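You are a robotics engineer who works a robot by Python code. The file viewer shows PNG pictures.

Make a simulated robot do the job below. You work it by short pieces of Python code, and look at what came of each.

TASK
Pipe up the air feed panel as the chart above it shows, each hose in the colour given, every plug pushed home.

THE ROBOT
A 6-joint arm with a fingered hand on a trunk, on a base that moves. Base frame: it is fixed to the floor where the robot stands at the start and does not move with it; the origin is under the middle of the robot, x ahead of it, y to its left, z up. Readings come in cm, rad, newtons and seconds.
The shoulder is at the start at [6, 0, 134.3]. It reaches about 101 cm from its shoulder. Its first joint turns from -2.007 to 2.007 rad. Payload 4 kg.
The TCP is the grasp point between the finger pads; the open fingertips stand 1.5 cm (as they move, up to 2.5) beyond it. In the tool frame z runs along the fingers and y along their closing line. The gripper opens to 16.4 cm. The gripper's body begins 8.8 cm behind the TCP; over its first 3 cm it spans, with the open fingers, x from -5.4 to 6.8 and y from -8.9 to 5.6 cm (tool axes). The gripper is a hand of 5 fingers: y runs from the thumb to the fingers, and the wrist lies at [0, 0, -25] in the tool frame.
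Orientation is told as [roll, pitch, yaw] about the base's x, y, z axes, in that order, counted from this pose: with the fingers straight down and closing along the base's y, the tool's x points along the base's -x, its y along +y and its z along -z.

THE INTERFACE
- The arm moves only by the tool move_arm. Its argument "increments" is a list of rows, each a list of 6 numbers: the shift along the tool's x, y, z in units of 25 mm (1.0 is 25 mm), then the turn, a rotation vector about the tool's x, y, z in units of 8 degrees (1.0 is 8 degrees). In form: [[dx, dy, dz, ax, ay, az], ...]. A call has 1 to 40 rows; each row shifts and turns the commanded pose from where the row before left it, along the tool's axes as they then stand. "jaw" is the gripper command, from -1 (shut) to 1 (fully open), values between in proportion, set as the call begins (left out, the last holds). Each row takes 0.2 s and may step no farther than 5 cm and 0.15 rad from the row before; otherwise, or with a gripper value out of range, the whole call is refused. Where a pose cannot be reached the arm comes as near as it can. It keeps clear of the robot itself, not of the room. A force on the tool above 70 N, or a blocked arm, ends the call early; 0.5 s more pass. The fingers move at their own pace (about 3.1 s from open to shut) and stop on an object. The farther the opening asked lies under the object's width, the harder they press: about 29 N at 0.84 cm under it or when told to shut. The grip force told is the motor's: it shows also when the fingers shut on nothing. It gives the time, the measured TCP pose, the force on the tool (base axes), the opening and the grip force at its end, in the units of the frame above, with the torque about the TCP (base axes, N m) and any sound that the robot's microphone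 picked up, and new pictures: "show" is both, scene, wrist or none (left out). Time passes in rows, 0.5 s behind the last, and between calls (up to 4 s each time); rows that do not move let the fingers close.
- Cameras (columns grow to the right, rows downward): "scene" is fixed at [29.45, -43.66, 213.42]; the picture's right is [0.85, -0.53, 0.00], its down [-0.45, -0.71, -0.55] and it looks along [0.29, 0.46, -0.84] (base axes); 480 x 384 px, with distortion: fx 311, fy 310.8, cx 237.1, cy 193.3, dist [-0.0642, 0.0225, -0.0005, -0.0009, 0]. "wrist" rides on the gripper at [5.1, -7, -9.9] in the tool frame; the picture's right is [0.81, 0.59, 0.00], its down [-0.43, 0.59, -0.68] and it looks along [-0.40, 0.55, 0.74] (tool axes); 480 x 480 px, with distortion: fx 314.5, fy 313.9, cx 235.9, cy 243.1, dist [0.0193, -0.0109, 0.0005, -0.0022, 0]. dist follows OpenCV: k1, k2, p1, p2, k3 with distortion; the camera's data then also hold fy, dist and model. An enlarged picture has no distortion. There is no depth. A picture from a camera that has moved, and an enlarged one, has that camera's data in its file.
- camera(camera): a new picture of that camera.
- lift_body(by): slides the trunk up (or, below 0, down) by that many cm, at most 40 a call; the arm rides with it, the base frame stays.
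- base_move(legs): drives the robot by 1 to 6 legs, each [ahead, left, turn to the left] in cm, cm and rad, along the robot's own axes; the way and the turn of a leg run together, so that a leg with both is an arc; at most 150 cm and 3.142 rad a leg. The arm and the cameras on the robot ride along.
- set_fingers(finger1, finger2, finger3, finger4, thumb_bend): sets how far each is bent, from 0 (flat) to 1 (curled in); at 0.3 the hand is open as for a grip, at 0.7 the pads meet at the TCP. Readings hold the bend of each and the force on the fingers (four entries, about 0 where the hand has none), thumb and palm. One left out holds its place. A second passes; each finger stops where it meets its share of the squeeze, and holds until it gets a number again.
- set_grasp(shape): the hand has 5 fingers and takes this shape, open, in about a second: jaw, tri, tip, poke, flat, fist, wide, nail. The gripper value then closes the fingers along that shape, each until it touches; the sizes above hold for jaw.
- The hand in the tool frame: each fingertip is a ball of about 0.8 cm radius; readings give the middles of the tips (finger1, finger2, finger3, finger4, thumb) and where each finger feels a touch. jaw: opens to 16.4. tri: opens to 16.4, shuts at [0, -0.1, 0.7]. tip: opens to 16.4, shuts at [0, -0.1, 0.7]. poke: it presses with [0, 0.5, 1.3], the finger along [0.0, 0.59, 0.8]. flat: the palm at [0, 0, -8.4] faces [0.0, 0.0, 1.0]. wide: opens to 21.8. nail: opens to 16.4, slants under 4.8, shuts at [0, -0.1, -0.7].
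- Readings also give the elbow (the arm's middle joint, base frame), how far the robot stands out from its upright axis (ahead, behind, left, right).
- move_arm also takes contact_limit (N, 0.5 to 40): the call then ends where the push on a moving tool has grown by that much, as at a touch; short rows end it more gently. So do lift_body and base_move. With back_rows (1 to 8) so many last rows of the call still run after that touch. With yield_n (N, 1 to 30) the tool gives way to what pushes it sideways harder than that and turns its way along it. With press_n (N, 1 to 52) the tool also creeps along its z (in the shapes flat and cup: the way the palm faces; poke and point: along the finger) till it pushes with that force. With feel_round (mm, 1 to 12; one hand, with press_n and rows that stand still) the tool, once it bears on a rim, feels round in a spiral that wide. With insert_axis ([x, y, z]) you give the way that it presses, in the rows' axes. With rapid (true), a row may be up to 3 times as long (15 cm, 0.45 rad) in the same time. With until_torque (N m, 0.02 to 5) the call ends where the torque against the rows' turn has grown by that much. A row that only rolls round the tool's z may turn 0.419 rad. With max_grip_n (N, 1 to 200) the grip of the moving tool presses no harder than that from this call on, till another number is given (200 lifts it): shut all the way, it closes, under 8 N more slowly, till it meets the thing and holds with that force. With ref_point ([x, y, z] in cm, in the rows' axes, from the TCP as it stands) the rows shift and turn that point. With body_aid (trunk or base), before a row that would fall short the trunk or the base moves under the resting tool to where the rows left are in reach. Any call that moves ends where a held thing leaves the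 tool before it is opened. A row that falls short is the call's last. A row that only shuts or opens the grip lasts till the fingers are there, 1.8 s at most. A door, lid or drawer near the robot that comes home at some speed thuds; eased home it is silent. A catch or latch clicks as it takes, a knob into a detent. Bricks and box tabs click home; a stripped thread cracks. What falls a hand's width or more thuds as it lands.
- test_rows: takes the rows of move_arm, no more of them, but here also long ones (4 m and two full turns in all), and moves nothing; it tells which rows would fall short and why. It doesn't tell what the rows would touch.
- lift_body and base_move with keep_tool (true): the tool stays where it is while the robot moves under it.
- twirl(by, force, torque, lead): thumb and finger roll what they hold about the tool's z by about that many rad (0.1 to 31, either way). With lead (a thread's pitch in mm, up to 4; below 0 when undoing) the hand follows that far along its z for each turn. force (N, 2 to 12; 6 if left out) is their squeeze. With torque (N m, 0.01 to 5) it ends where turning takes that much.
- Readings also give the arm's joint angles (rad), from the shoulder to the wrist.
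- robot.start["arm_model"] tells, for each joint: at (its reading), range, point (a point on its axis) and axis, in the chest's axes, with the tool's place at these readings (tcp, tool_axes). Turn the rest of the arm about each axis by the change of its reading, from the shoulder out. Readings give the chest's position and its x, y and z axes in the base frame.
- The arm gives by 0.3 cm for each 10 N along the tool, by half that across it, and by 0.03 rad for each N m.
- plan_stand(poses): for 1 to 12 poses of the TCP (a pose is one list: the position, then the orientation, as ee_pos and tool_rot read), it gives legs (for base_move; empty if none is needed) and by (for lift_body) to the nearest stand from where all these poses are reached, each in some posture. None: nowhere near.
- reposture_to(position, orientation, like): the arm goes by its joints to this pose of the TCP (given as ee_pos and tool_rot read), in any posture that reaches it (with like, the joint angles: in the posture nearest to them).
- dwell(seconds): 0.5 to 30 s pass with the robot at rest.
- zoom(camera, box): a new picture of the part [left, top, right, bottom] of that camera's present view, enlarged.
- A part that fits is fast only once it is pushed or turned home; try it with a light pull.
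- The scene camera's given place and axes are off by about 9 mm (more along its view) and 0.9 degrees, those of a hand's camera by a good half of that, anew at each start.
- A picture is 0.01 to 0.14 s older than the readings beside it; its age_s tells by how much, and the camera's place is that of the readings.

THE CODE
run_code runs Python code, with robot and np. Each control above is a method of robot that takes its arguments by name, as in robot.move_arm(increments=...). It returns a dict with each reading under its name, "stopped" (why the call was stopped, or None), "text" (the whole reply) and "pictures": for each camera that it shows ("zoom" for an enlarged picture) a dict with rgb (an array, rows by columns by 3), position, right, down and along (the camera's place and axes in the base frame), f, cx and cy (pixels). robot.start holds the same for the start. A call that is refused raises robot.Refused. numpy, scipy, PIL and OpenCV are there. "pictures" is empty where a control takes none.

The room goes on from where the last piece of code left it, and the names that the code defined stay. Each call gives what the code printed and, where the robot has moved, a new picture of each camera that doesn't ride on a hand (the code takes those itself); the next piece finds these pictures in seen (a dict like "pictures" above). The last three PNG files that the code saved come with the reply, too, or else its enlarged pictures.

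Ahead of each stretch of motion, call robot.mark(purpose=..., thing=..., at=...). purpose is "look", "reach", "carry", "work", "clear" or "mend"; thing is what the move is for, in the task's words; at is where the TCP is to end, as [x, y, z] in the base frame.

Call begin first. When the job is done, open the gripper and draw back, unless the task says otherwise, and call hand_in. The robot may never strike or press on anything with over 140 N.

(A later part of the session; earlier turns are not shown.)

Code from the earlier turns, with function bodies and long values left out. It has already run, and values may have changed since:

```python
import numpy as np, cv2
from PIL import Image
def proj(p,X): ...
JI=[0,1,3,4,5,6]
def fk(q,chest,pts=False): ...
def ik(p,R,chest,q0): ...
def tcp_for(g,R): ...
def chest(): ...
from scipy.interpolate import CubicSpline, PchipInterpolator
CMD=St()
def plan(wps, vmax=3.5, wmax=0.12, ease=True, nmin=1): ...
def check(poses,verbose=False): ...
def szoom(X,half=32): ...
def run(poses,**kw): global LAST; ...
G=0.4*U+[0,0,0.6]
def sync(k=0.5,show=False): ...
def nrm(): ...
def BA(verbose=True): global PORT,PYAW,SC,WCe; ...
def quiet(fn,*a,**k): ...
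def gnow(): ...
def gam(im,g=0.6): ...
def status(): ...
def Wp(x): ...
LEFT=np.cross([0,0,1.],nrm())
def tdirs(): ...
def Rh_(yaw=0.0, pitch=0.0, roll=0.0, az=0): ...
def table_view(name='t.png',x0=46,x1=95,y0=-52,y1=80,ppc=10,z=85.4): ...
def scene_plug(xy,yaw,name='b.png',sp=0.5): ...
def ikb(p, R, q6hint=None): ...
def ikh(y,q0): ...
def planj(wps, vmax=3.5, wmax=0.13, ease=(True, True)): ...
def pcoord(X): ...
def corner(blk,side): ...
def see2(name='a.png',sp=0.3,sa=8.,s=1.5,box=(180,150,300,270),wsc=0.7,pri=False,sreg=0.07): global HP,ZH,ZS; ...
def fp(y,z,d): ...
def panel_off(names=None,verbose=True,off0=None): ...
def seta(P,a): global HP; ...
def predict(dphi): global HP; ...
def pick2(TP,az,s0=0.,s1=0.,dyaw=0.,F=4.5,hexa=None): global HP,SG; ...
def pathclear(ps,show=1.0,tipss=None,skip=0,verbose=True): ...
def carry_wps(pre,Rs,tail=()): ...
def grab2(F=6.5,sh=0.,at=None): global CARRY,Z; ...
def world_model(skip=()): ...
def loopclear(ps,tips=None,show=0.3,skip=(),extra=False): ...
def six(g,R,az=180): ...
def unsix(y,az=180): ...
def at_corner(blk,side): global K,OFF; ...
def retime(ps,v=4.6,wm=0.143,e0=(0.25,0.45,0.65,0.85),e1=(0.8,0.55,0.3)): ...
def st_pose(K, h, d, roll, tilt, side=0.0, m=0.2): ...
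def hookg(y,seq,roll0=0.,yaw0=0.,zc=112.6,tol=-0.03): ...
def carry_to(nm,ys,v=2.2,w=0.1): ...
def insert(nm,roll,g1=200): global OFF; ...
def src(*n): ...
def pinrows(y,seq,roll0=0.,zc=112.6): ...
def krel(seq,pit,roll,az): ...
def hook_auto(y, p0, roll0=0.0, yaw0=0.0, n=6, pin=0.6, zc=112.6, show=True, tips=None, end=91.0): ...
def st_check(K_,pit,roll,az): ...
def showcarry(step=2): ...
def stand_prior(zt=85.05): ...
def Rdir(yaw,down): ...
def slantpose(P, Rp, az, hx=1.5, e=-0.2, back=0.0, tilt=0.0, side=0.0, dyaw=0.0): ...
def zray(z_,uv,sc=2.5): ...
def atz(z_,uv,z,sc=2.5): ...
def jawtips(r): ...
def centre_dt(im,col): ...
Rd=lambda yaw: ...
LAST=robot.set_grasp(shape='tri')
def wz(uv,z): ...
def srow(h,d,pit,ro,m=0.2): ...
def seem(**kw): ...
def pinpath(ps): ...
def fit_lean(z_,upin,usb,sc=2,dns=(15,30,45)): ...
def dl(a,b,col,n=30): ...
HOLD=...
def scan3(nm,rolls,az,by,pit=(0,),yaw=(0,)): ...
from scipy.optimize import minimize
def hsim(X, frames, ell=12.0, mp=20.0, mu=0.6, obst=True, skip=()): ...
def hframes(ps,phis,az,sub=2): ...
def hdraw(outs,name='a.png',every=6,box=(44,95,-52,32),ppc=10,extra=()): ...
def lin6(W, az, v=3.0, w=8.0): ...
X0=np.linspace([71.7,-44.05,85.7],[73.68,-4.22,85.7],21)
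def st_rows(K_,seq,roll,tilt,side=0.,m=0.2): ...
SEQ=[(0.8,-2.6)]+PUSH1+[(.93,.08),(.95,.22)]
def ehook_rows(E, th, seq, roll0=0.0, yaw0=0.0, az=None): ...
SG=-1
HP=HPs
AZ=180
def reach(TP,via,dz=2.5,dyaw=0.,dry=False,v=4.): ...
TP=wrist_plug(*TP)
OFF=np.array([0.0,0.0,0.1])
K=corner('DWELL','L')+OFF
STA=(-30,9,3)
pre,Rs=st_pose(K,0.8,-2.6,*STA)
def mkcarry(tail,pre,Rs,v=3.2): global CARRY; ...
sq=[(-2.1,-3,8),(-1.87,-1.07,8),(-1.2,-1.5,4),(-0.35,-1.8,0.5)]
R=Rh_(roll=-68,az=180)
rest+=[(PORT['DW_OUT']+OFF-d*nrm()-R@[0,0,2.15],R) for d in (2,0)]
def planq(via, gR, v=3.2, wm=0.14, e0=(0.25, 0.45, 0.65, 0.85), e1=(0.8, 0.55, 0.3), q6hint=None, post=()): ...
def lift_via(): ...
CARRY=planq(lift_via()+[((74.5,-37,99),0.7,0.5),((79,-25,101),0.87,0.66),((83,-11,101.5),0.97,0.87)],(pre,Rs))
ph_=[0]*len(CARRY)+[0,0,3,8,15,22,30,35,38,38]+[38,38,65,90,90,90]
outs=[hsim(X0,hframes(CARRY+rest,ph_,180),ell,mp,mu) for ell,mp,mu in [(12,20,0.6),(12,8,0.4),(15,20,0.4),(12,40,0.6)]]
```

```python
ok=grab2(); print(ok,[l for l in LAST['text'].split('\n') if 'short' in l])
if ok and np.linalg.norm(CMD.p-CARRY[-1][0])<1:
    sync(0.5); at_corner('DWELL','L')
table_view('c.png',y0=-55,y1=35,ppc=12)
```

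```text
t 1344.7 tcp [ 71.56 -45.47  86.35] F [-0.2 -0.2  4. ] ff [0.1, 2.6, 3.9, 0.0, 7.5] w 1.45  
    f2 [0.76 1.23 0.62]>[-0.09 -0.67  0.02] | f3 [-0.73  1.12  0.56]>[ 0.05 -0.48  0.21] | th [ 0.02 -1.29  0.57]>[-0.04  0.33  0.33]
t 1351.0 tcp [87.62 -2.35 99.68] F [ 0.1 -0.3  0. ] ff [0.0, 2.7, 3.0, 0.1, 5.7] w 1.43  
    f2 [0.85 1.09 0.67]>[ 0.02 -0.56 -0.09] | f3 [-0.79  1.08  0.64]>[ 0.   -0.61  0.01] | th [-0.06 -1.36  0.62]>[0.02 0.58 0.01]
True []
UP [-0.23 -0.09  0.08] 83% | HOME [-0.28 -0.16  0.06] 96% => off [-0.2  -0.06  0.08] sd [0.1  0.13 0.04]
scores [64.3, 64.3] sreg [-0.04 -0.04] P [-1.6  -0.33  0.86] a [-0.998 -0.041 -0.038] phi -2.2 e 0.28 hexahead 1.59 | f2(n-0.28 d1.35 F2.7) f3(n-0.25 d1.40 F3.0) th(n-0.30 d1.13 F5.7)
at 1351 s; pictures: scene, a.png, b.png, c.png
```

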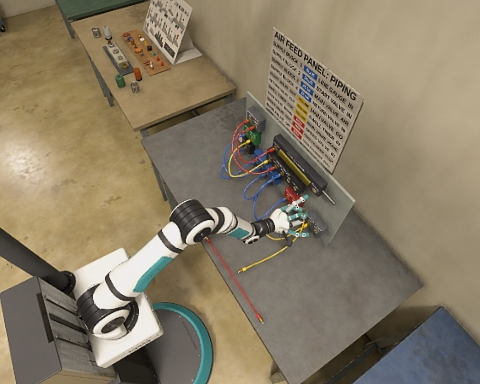

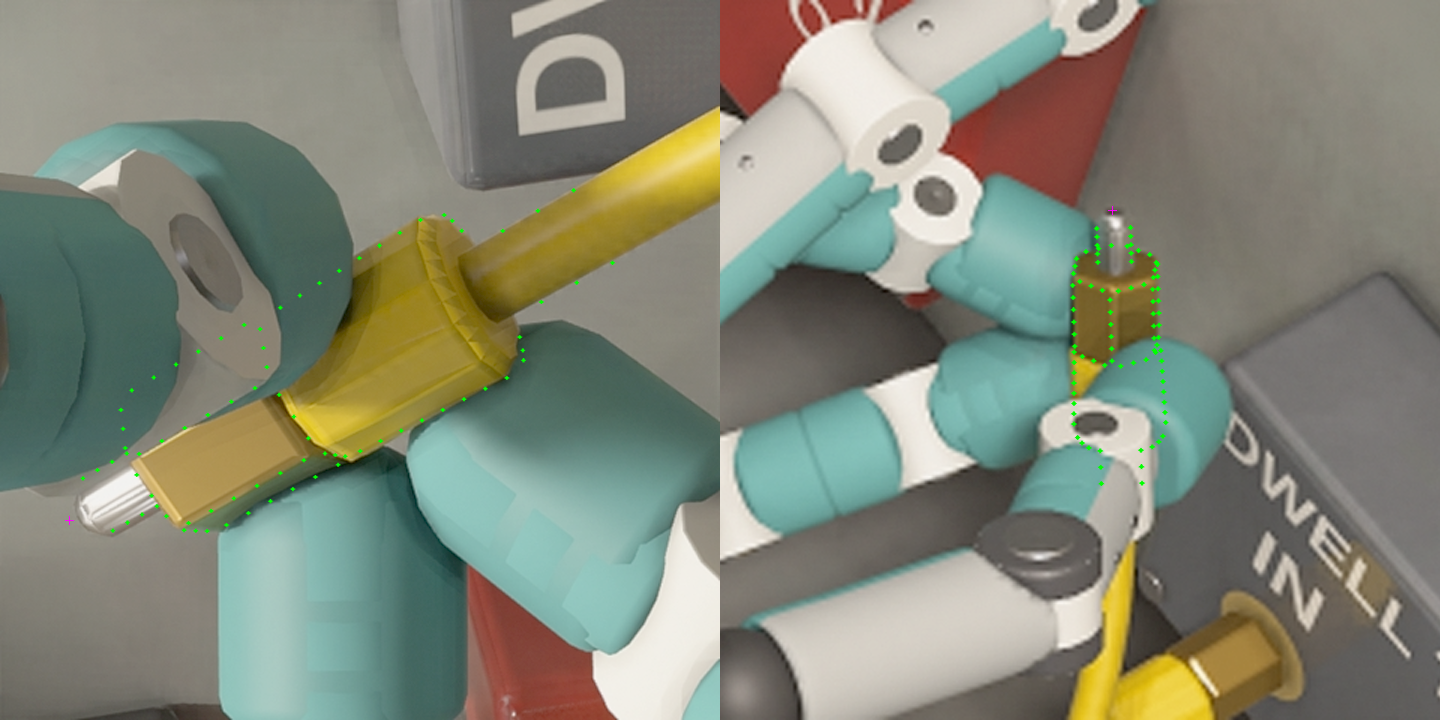

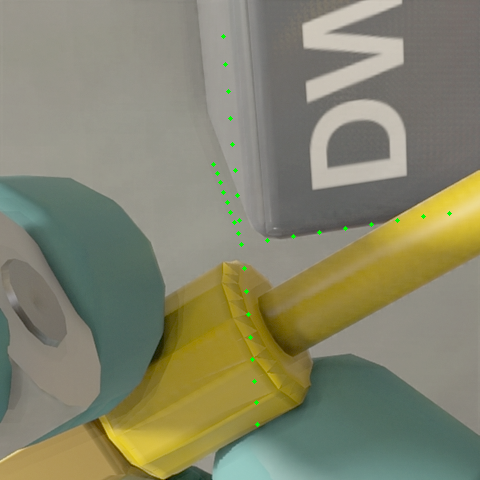

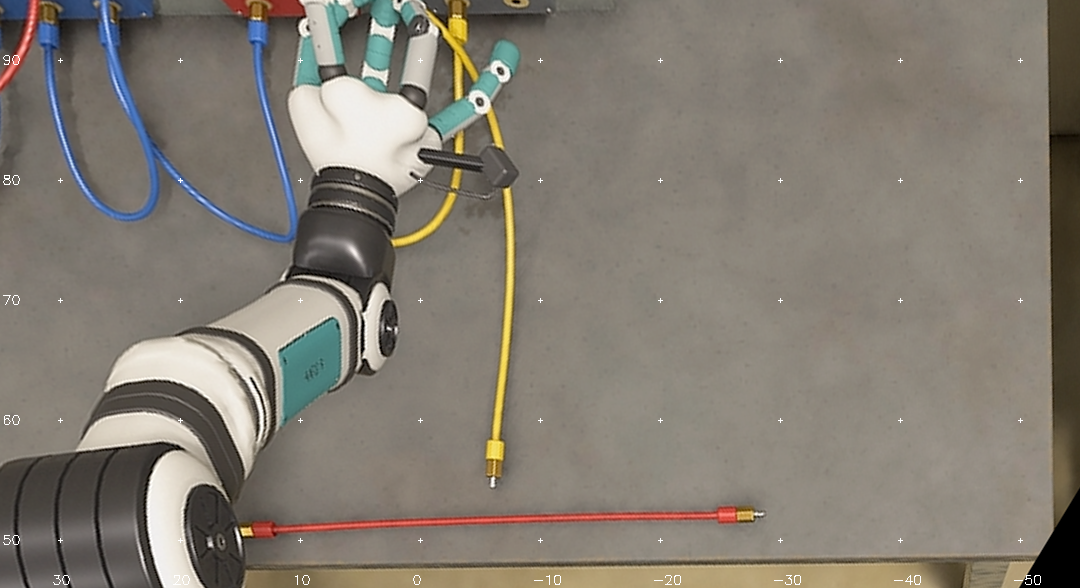

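```python
def hsim(X,frames,ell=12.,mp=20.,mu=0.6,obst=True,skip=(),mi=300):
    n=len(X)-1; ds=40.3/n; w=np.full(n+1,ds); w[-2:]+=mp/2; w/=ell**3; zt=np.full(n+1,85.35); zt[-2:]=85.7; kb=np.ones(n); kb[-1]=20; N=np.where(X[:,2]<zt+0.05,w,0); T=world_model(skip)[0]; out=[]
    for fr in frames:
        A,a=fr[:2]; HB=fr[2] if len(fr)>2 else None; Xp=X.copy()
        def f(x):
            Y=np.vstack([A-ds*a,A,x.reshape(-1,3)]); g=np.zeros_like(Y); c=Y[:-2]-2*Y[1:-1]+Y[2:]; E=0.5*(kb*(c**2).sum(1)).sum()/ds**3; d=kb[:,None]*c/ds**3; g[:-2]+=d; g[1:-1]-=2*d; g[2:]+=d
            e=np.diff(Y,axis=0); l=np.linalg.norm(e,axis=1); E+=0.25*((l-ds)**2).sum(); d=(0.5*(l-ds)/l)[:,None]*e; g[:-1]-=d; g[1:]+=d
            Z=Y[1:]; h=g[1:]; E+=w@(Z[:,2]-85); h[:,2]+=w; p=np.maximum(zt-Z[:,2],0); E+=0.05*(p**2).sum(); h[:,2]-=0.1*p
            v=(Z-Xp)[:,:2]; s=np.sqrt((v**2).sum(1)+0.03**2); E+=mu*N@s; h[:,:2]+=(mu*N/s)[:,None]*v
            p=np.maximum(Z[2:,0]-90,0); E+=0.15*(p**2).sum(); h[2:,0]+=0.3*p
            Mi=np.vstack([Z,(Z[1:]+Z[:-1])/2]); gg=np.zeros_like(Mi)
            if obst:
                dd,i=T.query(Mi,distance_upper_bound=1.0); k=np.where(np.isfinite(dd))[0]
                if len(k): p=1.0-dd[k]; E+=0.05*(p**2).sum(); gg[k]=-0.1*(p/np.maximum(dd[k],1e-3))[:,None]*(Mi[k]-T.data[i[k]])
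            if HB is not None:
                k=np.r_[1:10,n+2:n+11]; D=Mi[k,None]-HB[None,:,:3]; dd=np.linalg.norm(D,axis=2); p=np.maximum(HB[:,3]+0.3-dd,0); E+=0.05*(p**2).sum(); gg[k]-=0.1*((p/dd)[...,None]*D).sum(1)
            h+=gg[:n+1]; h[1:]+=gg[n+1:]/2; h[:-1]+=gg[n+1:]/2
            E+=1e-5*((Z-Xp)**2).sum(); h+=2e-5*(Z-Xp)
            return E,g[2:].ravel()
        x0=X[1:]+np.linspace(1,0,n)[:,None]**2*(A-X[0])
        X=np.vstack([A,minimize(f,x0.ravel(),jac=True,method='L-BFGS-B',options=dict(maxiter=mi,ftol=1e-11,gtol=1e-6)).x.reshape(-1,3)]); N=0.5*N+0.5*0.1*np.maximum(zt-X[:,2],0); out.append(X)
    return out
def tailof(X): d=X[-1]-X[-2]; return X[-1].round(1).tolist(),round(float(np.degrees(np.arctan2(d[1],d[0]))%360))
F0=hframes(CARRY,[0]*len(CARRY),180); CAL={}
for par in [(12,8,0.4),(12,4,0.4),(12,4,0.8),(15,8,0.6),(15,15,0.8),(18,15,0.8),(10,4,0.4),(14,10,0.3)]:
    o=hsim(X0,F0,*par); CAL[par]=o[-1]; print(par,tailof(o[-1]),o[-1][8].round(1))
TT=scene_plug((55.5,-6.1),178,name=None); z2=szoom(np.array([72,-6,88.]),42); im=z2['rgb'].copy()
for (k,X),c in zip(CAL.items(),[(255,0,0),(0,255,0),(0,0,255),(255,0,255),(0,255,255),(255,255,255),(0,0,0),(255,128,0)]):
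    for uv in proj(z2,X): cv2.circle(im,tuple(uv.round().astype(int).tolist()),1,c,-1)
Image.fromarray(im).resize((1200,960),Image.LANCZOS).save('a.png')
```

```text
(12, 8, 0.4) ([58.0, 2.7, 85.7], 138) [78.4 -8.4 87.6]
(12, 4, 0.4) ([57.0, 2.5, 85.7], 145) [78.2 -7.8 87.7]
(12, 4, 0.8) ([58.3, -11.8, 85.7], 159) [ 81.  -12.1  87.5]
(15, 8, 0.6) ([56.8, 1.2, 85.7], 144) [78.1 -8.4 88. ]
(15, 15, 0.8) ([59.3, -6.6, 85.7], 144) [ 81.  -11.9  87.6]
(18, 15, 0.8) ([56.4, -2.9, 85.7], 150) [78.6 -9.7 88. ]
(10, 4, 0.4) ([56.2, -6.1, 85.7], 157) [ 79.3 -10.   87.4]
(14, 10, 0.3) ([58.1, 6.3, 85.7], 141) [77.8 -6.8 87.9]
scene plug [55.23 -6.27 85.75] yaw 177.3 score 50.6
at 1351 s; pictures: a.png
```

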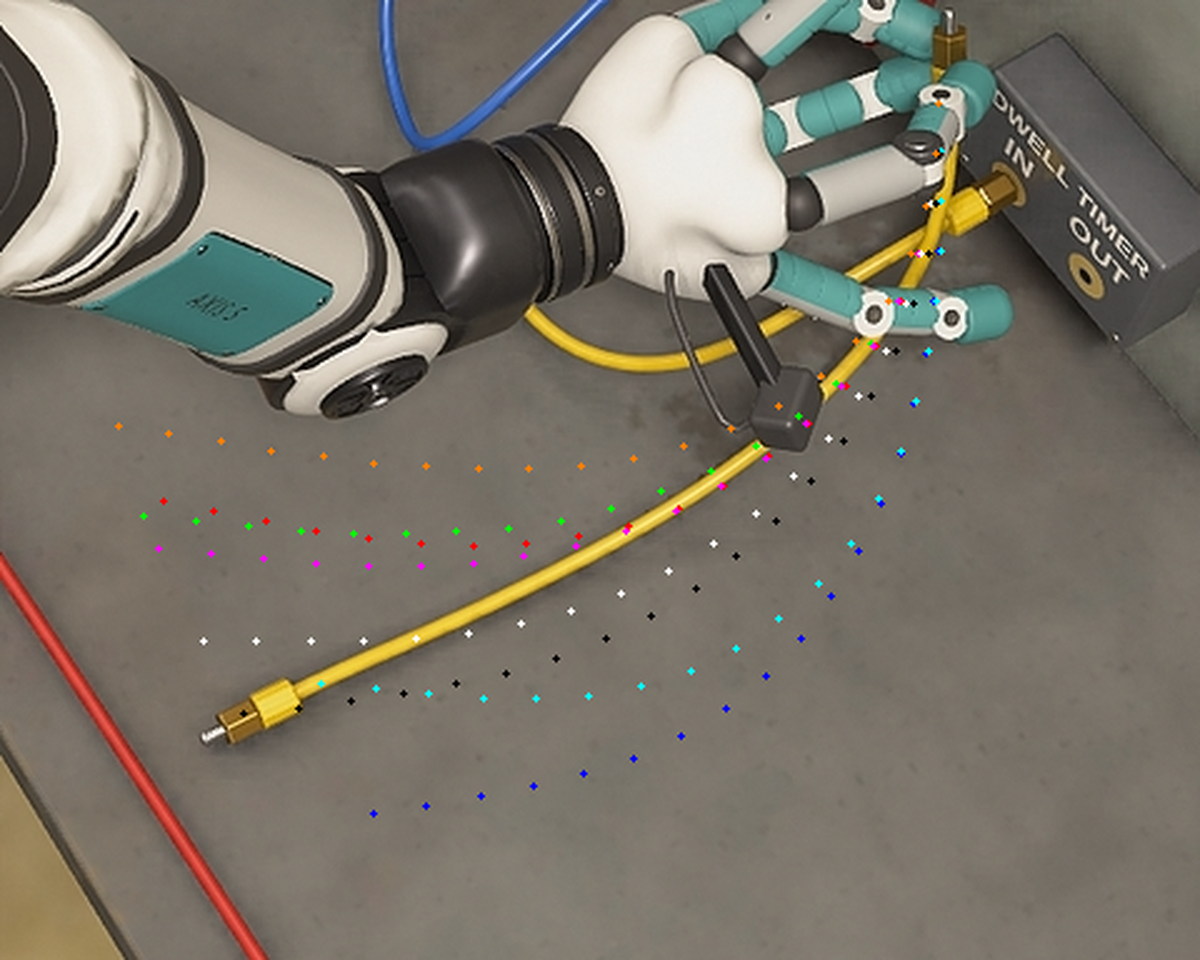

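```python
HPs=HP; HP=(np.array([0,-0.1,2.15]),np.array([[0,0,1.],[0,1,0],[-1,0,0]]).T); ch0=list(LAST['chest position'])
scan3('HOME',[-55,-66,-75,0,50,66],180,-5.3)
HP=HPs; seta([-1.35,-0.15,1.55],[-0.77,0,0.64])
for zz,r0,pt in [(105,15,8),(106,15,8),(104.5,20,8),(106,20,4)]:
    sq=quiet(hook_auto,-2.6,pt,r0,0,n=4,pin=0.65,show=False); ps=ehook_rows(fp(4.68,zz,0),-90,sq,r0); print(zz,r0,pt,np.round(sq[1],2),end=' '); pathclear(ps,0.6,(HOLD,)); loopclear(ps,HOLD,0.5); print([np.degrees(ikb(*ps[i])[0][JI]).round(0) for i in (0,-1)])
HP=HPs
K=corner('DWELL','L')+OFF+[0,0,-0.1]; ps=st_rows(K,SEQ[1:],*STA,m=0.12); pathclear(ps,0.6,(None,)); loopclear(ps); print(G,LAST['fingertips'])
```

```text
180 -55 0 0 [ -13.   58.   92.   15.  -61. -152.] m20 {} loops {}
180 -66 0 0 [ -13.   58.   92.   15.  -61. -163.] m9 {} loops {}
180 -75 0 0 [ -13.   58.   92.   15.  -61. -172.] m-0 {} loops {}
180 0 0 0 [-13.  58.  92.  15. -61. -97.] m20 {'f4-BARREL2': -0.43, 'f4-BARREL': -0.29, 'f1-plug RET_OUT': -0.07, 'f4-BARREL3': 0.17} loops {}
180 50 0 0 [-13.  58.  92.  15. -61. -47.] m20 {} loops {}
180 66 0 0 [-13.  58.  92.  15. -61. -31.] m20 {} loops {}
105 15 8 [-1.93 -0.97  8.    0.    0.  ] clear {'f4-MAIN': (0.08, 1), 'f3-MAIN': (0.41, 1)}
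loops {}
[array([ -12.,   57.,   92.,   22.,  -61., -176.]), array([ -11.,   56.,   94.,   12.,  -61., -171.])]
106 15 8 [-1.93 -0.97  8.    0.    0.  ] clear {'f3-MAIN': (0.41, 1)}
loops {}
[array([ -12.,   56.,   92.,   22.,  -60., -177.]), array([ -11.,   55.,   95.,   12.,  -60., -171.])]
104.5 20 8 [-1.88 -0.97  8.    0.    0.  ] clear {'f4-MAIN': (0.25, 1), 'f3-MAIN': (0.34, 1)}
loops {}
[array([ -12.,   58.,   91.,   22.,  -61., -171.]), array([ -11.,   57.,   94.,   12.,  -61., -166.])]
106 20 4 [-1.99 -0.85  4.    0.    0.  ] clear {'f4-CYL': (0.27, 1), 'f3-MAIN': (0.37, 1), 'f4-BARREL3': (0.49, 0)}
loops {}
[array([ -10.,   56.,   93.,   16.,  -60., -168.]), array([ -11.,   55.,   95.,   12.,  -60., -166.])]
clear {'f2-DWELL': (0.21, 8), 'th-DWELL': (0.4, 2), 'f1-DWELL': (0.46, 8)}
loops {}
[ 0.   -0.2   0.62] [[8.82, -2.86, 0.5], [0.85, 1.09, 0.67], [-0.79, 1.08, 0.64], [-8.92, -2.9, 0.52], [-0.06, -1.36, 0.62]]
at 1351 s; pictures: none, as the robot has not moved
```

```python
NM='HOME'; robot.mark(purpose='work',thing='yellow hose plug: tip forward in the fingers on the block corner',at=list(map(float,ps[-1][0])))
quiet(run,ps); status(); tdirs(); predict(35); see2()
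```

```text
t 1353.2 tcp [90.23 -2.58 99.34] F [-1.8  0.6  1.6] ff [0.1, 1.7, 2.1, 0.0, 4.9] w 1.26  
    f2 [0.77 0.98 0.57]>[-0.15 -0.6  -0.07] | f3 [-0.82  0.9   0.5 ]>[ 0.21 -0.45  0.27] | th [-0.02 -1.12  0.61]>[ 0.14  0.38 -0.03]
scores [47.8, 47.8] sreg [-0.06 -0.04] P [-0.82  0.04  1.76] a [-0.598  0.207  0.775] phi 52.3 e 0.09 hexahead 1.43 | f2(n0.53 d1.42 F1.7) f3(n-0.77 d1.30 F2.1) th(n-0.07 d0.85 F4.9)
at 1353 s; pictures: scene, a.png
```

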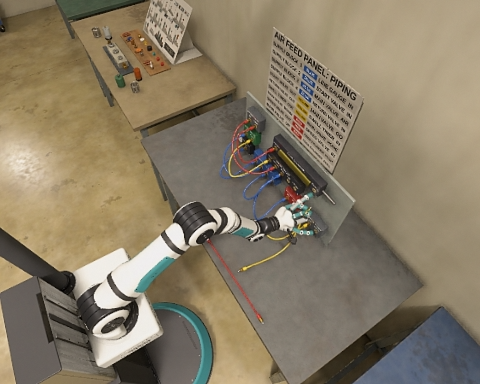

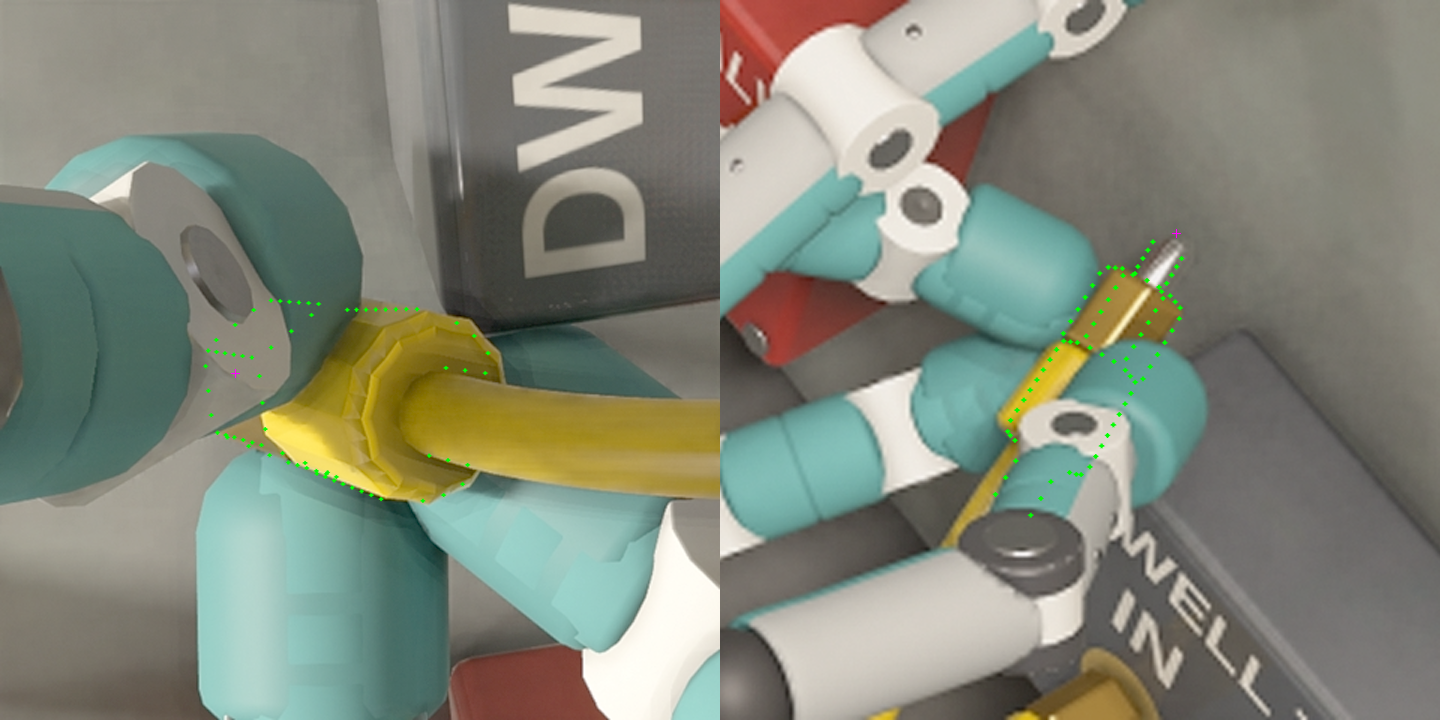

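```python
def strow(h,d,m,sta=None): g,R=st_pose(K,h,d,*(sta or STA),m); return (tcp_for(g,R),R)
ps=[strow(.89,.31,0.0),strow(.8,.37,-0.08),strow(.72,.38,-0.1)]; pathclear(ps,0.6,(None,))
quiet(run,ps); status(); tdirs(); predict(14); seem(sp=0.2,sa=7)
```

```text
clear {'th-DWELL': (0.08, 2), 'f2-DWELL': (0.23, 0), 'f1-DWELL': (0.3, 1), 'f4-PLATE': (0.55, 1)}
t 1354.0 tcp [90.36 -2.52 99.02] F [-0.9 -0.1  4.1] ff [0.1, 1.5, 2.2, 0.0, 5.8] w 1.33  
    f2 [0.64 1.01 0.54]>[-0.29 -0.55  0.  ] | f3 [-0.82  0.9   0.5 ]>[ 0.36 -0.52  0.16] | th [ 0.05 -1.32  0.63]>[ 0.04  0.53 -0.11]
scores [54.9, 54.9] sreg [-0.07 -0.11] P [-0.56 -0.13  1.75] a [-0.463  0.185  0.867] phi 61.9 e 0.08 hexahead 1.28 | f2(n0.48 d1.51 F1.5) f3(n-0.82 d1.45 F2.2) th(n0.01 d0.93 F5.8)
axis at z=0.5 [ 0.11 -0.4   0.5 ] {'f1-DWELL': 0.32, 'f2-DWELL': 0.32}
at 1354 s; pictures: scene, a.png
```

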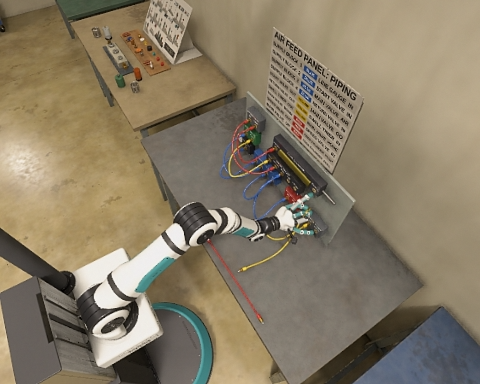

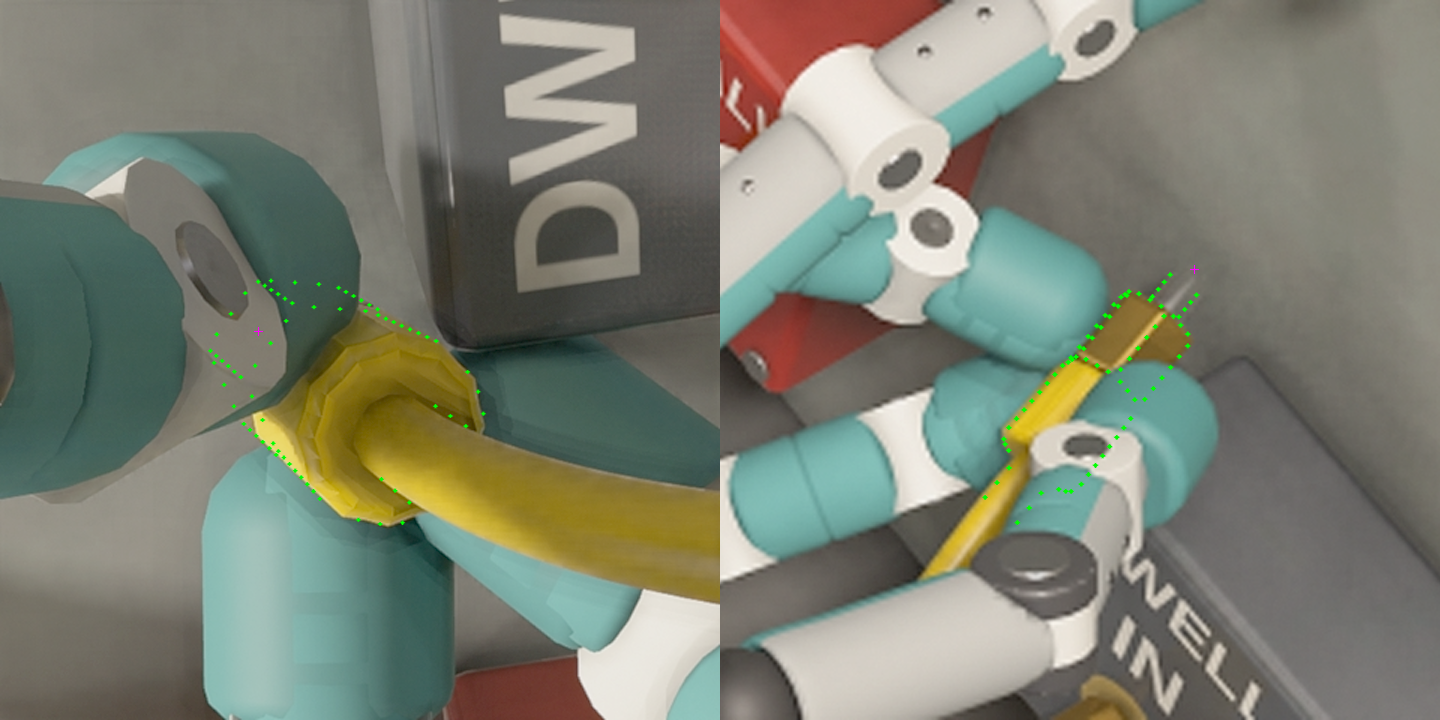

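```python
ps=[strow(.72,.38,-0.08),strow(.68,.38,-0.02),strow(.62,.38,0.06),strow(.62,.38,0.06)]; pathclear(ps,0.6,(None,))
quiet(run,ps,max_grip_n=3); status(); tdirs(); predict(8); seem(sp=0.2,sa=7)
```

```text
clear {'th-DWELL': (0.12, 2), 'f2-DWELL': (0.13, 2), 'f1-DWELL': (0.3, 0), 'f4-PLATE': (0.52, 0)}
t 1355.3 tcp [90.34 -2.71 99.01] F [ 0.1 -0.6  4. ] ff [0.0, 0.5, 1.2, 0.0, 2.8] w 1.41  
    f2 [0.87 0.96 0.52]>[-0.47 -0.48 -0.06] | f3 [-0.77  1.03  0.62]>[ 0.33 -0.54  0.12] | th [ 0.05 -1.32  0.63]>[-0.01  0.51 -0.17]
scores [51.8, 51.8] sreg [0.   0.01] P [-0.6   0.25  1.95] a [-0.397  0.173  0.901] phi 66.2 e -0.05 hexahead 1.55 | f2(n0.77 d1.29 F0.5) f3(n-0.69 d1.19 F1.2) th(n0.07 d1.29 F2.8)
axis at z=0.5 [ 0.04 -0.03  0.5 ] {'f2-DWELL': -0.02}
at 1355 s; pictures: scene, a.png
```

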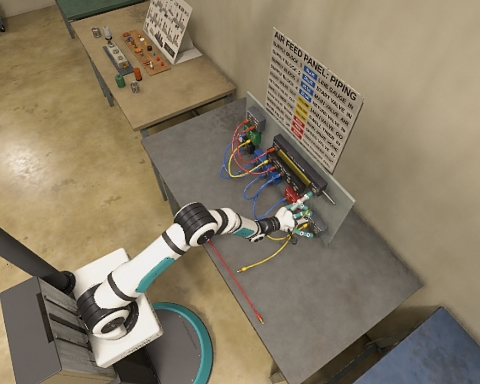

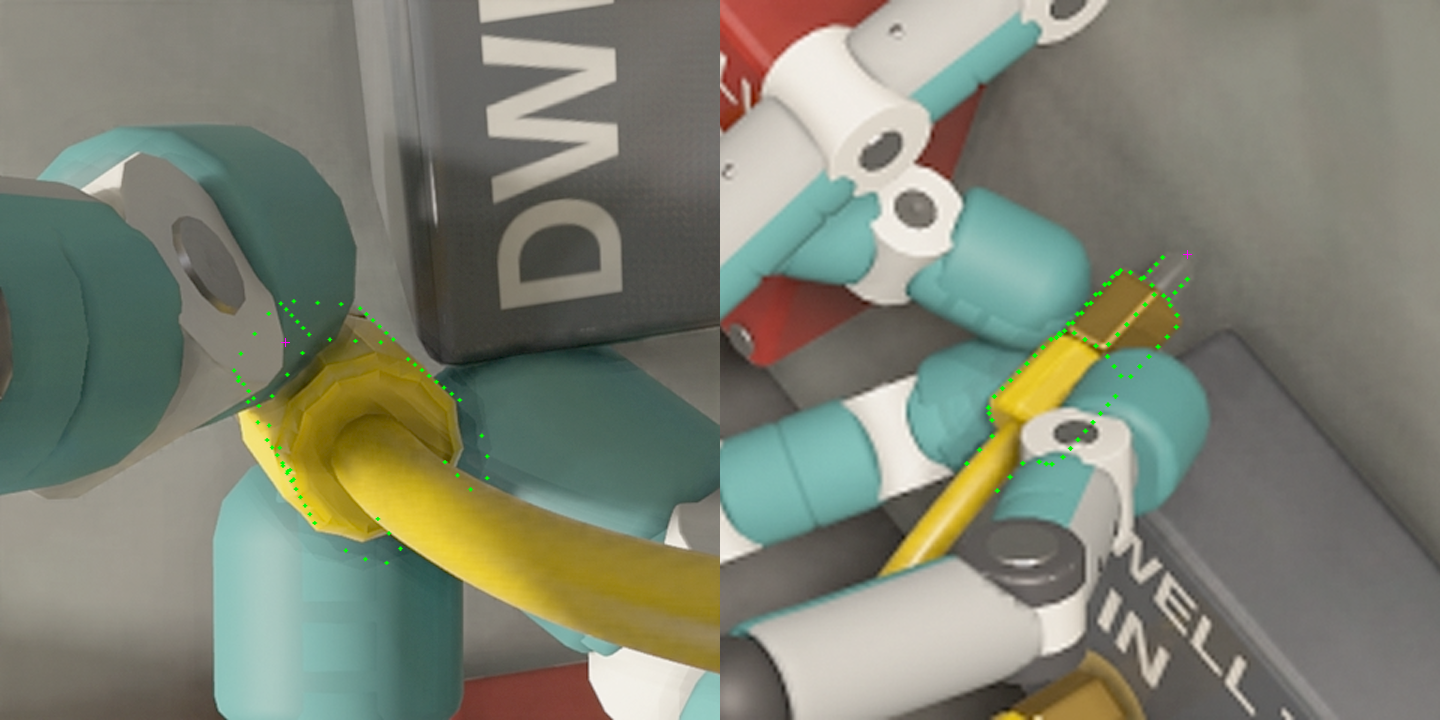

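```python
best=[]
for P_,a_ in [([-0.6,-0.05,1.8],[-0.35,0.18,0.92]),([-0.5,0.05,1.9],[-0.27,0.18,0.95])]:
    seta(P_,a_); seem(sp=0.12,sa=4,name='a.png' if not best else 'b.png'); best.append(HP)
```

```text
scores [51.5, 51.5] sreg [0.01 0.  ] P [-0.6   0.24  1.94] a [-0.397  0.174  0.901] phi 66.2 e -0.05 hexahead 1.54 | f2(n0.77 d1.29 F0.5) f3(n-0.69 d1.19 F1.2) th(n0.07 d1.29 F2.8)
axis at z=0.5 [ 0.03 -0.04  0.5 ] {'f2-DWELL': -0.02}
scores [51.0, 51.0] sreg [-0.02 -0.01] P [-0.61  0.2   1.94] a [-0.397  0.175  0.901] phi 66.2 e -0.06 hexahead 1.54 | f2(n0.78 d1.33 F0.5) f3(n-0.68 d1.22 F1.2) th(n0.07 d1.25 F2.8)
axis at z=0.5 [ 0.03 -0.08  0.5 ] {'f2-DWELL': -0.02}
at 1355 s; pictures: a.png, b.png
```

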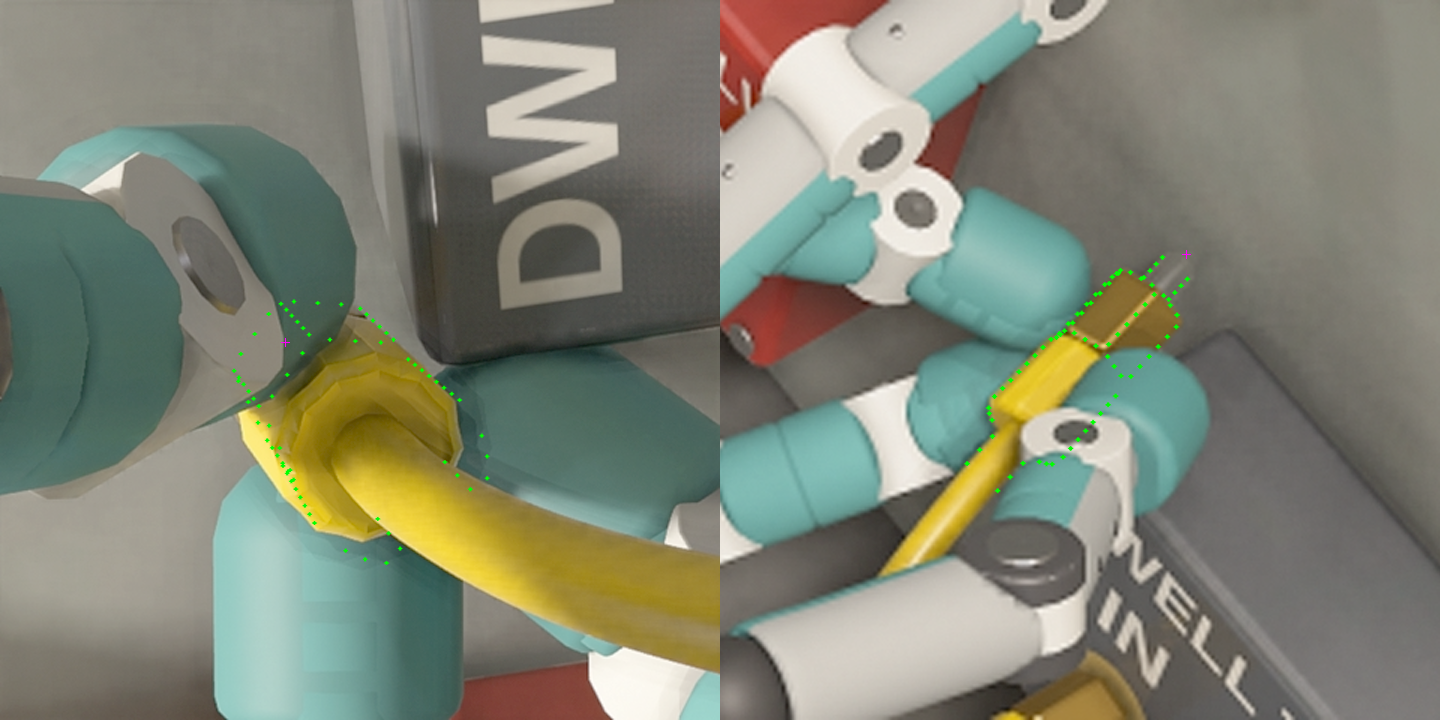

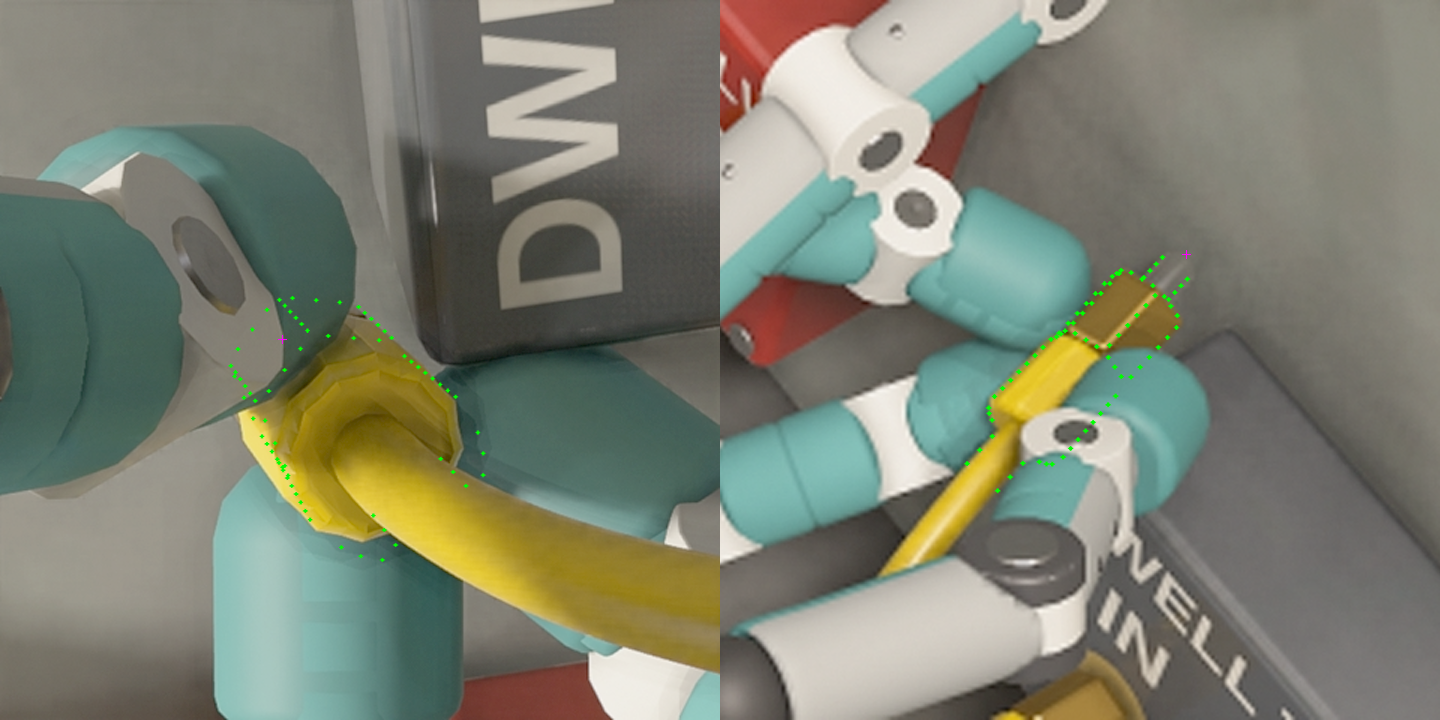

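```python
seta([-0.63,0.08,1.96],[-0.39,0.17,0.905])
def edge_plan(E,u,R,n=4,dep=0.5,endt=2.,pre=0.3):
    # E: point of the front edge; u: way into the block; the pin rests on the side while the plug swings into line
    P,a=HP[0],HP[1][:,0]; c=P+(0.55-P[2])/a[2]*a; L=np.linalg.norm(P+0.755*a-c); aw=R@a; n_=nrm(); th=np.arctan2(aw@u,aw@n_); tz=np.arctan2(R[:,2]@u,R[:,2]@n_); v=np.cross(u,n_); sv=aw@v; pin=E-0.245*u+dep*n_; out=[]
    for s in np.linspace(0,1,n+1):
        t=th+s*(tz+np.radians(endt)-th); w=sv+s*(R[:,2]@v-sv); d=np.sqrt(1-w*w)*(np.sin(t)*u+np.cos(t)*n_)+w*v; out.append((pin-L*d-R@c,R))
    print('lean %.0f across %.0f, L %.2f'%(np.degrees(th),np.degrees(np.arcsin(sv)),L)); return [(out[0][0]-pre*u,R)]+out
EU=LEFT.copy(); EE=fp(4.68,105.6,0); RE=Rh_(roll=-64,yaw=-1,pitch=0,az=180); HS=edge_plan(EE,EU,RE); pathclear(HS,0.8,(HOLD,)); loopclear(HS,HOLD)
print([np.degrees(ikb(*HS[i])[0][JI]).round(0) for i in (0,-1)],[pcoord(p+R@G-OFF)[0].round(2) for p,R in HS])
g0=gnow(); ge=HS[0][0]+RE@G-0.3*EU-0.3*nrm(); A=six(g0,CMD.R,180); Zs=six(ge,RE,180); print(A.round(1),Zs.round(1))
ps=plan([(g0-0.9*nrm()+[0,0.1,0.6],CMD.R.copy()),unsix(np.r_[ge[0]-0.3,0.65*A[1:3]+0.35*Zs[1:3]+[0,0.8],0.65*A[3:]+0.35*Zs[3:]],180),(ge,RE)],2.0,0.1,True); check(ps); pathclear(ps,0.8,(HOLD,),skip=1); loopclear(ps,HOLD)
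```

```text
lean 24 across -1, L 2.31
clear {'f4-BARREL3': (0.5, 0), 'f4-BARREL2': (0.6, 0), 'f3-MAIN': (0.77, 1)}
loops {}
[array([ -10.,   56.,   94.,   11.,  -61., -160.]), array([ -11.,   56.,   94.,   13.,  -61., -161.])] [array([ -1.54,   3.14, 105.56]), array([ -1.54,   3.44, 105.56]), array([ -1.63,   3.66, 105.57]), array([ -1.69,   3.88, 105.58]), array([ -1.73,   4.11, 105.59]), array([ -1.74,   4.35, 105.6 ])]
[ 90.9  -2.9  99.  -30.2   6.3  -7.1] [ 88.6   2.8 105.6 -64.    0.   -1. ]
rows 9 margin 12 deg, max dq 0.09, min|q5| 55, end q [  -9.   55.   95.   11.  -61. -160.]
clear {'f4-BARREL2': (0.69, 8), 'f4-BARREL3': (0.71, 8)}
loops {}
at 1355 s; pictures: none, as the robot has not moved
```

```python
quiet(run,[(CMD.p.copy(),CMD.R.copy())]*2,jaw=-0.95,max_grip_n=7); status(); tdirs()
if LAST['finger forces'][4]>3.5:
    robot.mark(purpose='work',thing='yellow hose plug: straighten in the fingers on the block edge',at=list(map(float,HS[-1][0])))
    quiet(run,ps); status(); tdirs(); sync(0.5); OFF=panel_off()
see2(sp=0.15,sa=6); table_view('c.png',y0=-35,y1=35,ppc=12)
```

```text
t 1356.2 tcp [90.34 -2.71 99.01] F [ 0.2 -0.2  3.3] ff [0.0, 2.7, 2.8, 0.0, 5.7] w 1.2  
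    f2 [0.69 1.01 0.51]>[-0.3  -0.58  0.01] | f3 [-0.77  1.03  0.62]>[ 0.41 -0.45  0.17] | th [ 0.05 -1.32  0.63]>[ 0.05  0.59 -0.02]
t 1358.3 tcp [ 87.95   2.87 105.46] F [ 0.4  0.5 -0.9] ff [0.1, 3.7, 2.7, 0.0, 4.8] w 1.28  
    f2 [0.82 1.03 0.52]>[-0.43 -0.51 -0.11] | f3 [-0.67  1.05  0.6 ]>[ 0.2  -0.53  0.13] | th [ 0.05 -1.2   0.62]>[ 0.04  0.4  -0.09]
UP [-0.1  -0.25  0.17] 100% => off [-0.08 -0.2   0.15] sd [0.12 0.14 0.07]
scores [40.5, 40.4] sreg [-0.03 -0.07] P [-0.49  0.52  2.06] a [-0.326  0.295  0.898] phi 70.1 e -0.01 hexahead 1.68 | f2(n0.70 d1.26 F3.7) f3(n-0.67 d1.12 F2.7) th(n0.01 d1.19 F4.8)
at 1359 s; pictures: scene, a.png, c.png
```

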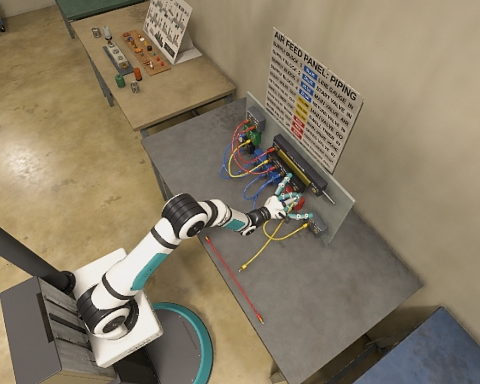

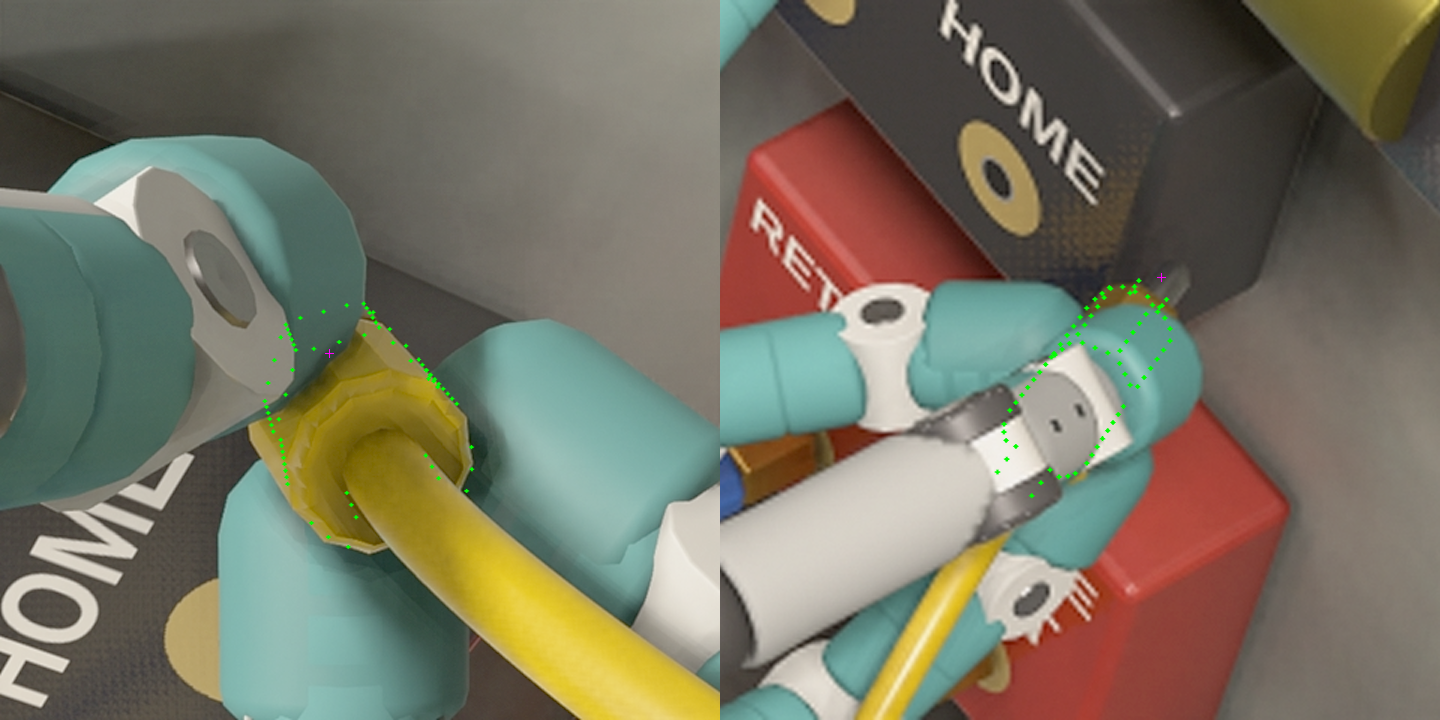

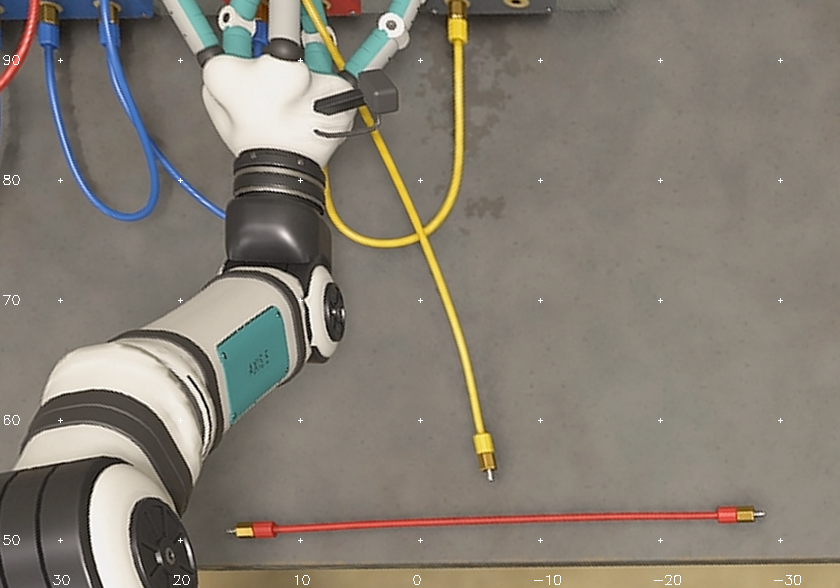

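```python
seta([-0.36,0.33,2.02],[-0.24,0.27,0.93]); see2(sp=0.06,sa=2.5,name='a.png')
z_=szoom(Wp(HP[0]),5); Image.fromarray(gam(z_['rgb'],.6)).resize((960,768),Image.LANCZOS).save('b.png')
EE=fp(4.68,105.6,0); print(pcoord(Wp(HP[0]+0.755*HP[1][:,0])-OFF)); HS=edge_plan(EE,EU,RE); print([pcoord(p+R@G-OFF)[0].round(2) for p,R in HS],pcoord(gnow()-OFF))
```

```text
scores [39.9, 39.4] sreg [-0.02 -0.08] P [-0.48  0.5   2.03] a [-0.327  0.293  0.898] phi 70.0 e -0.01 hexahead 1.64 | f2(n0.70 d1.27 F3.7) f3(n-0.67 d1.13 F2.7) th(n0.01 d1.18 F4.8)
[[  0.152   4.015 105.002]]
lean 24 across 7, L 2.40
[array([ -1.61,   3.1 , 106.11]), array([ -1.61,   3.4 , 106.11]), array([ -1.7 ,   3.62, 106.04]), array([ -1.77,   3.85, 105.96]), array([ -1.82,   4.09, 105.89]), array([ -1.83,   4.33, 105.82])] [[ -1.955   2.976 105.509]]
at 1359 s; pictures: a.png, b.png
```

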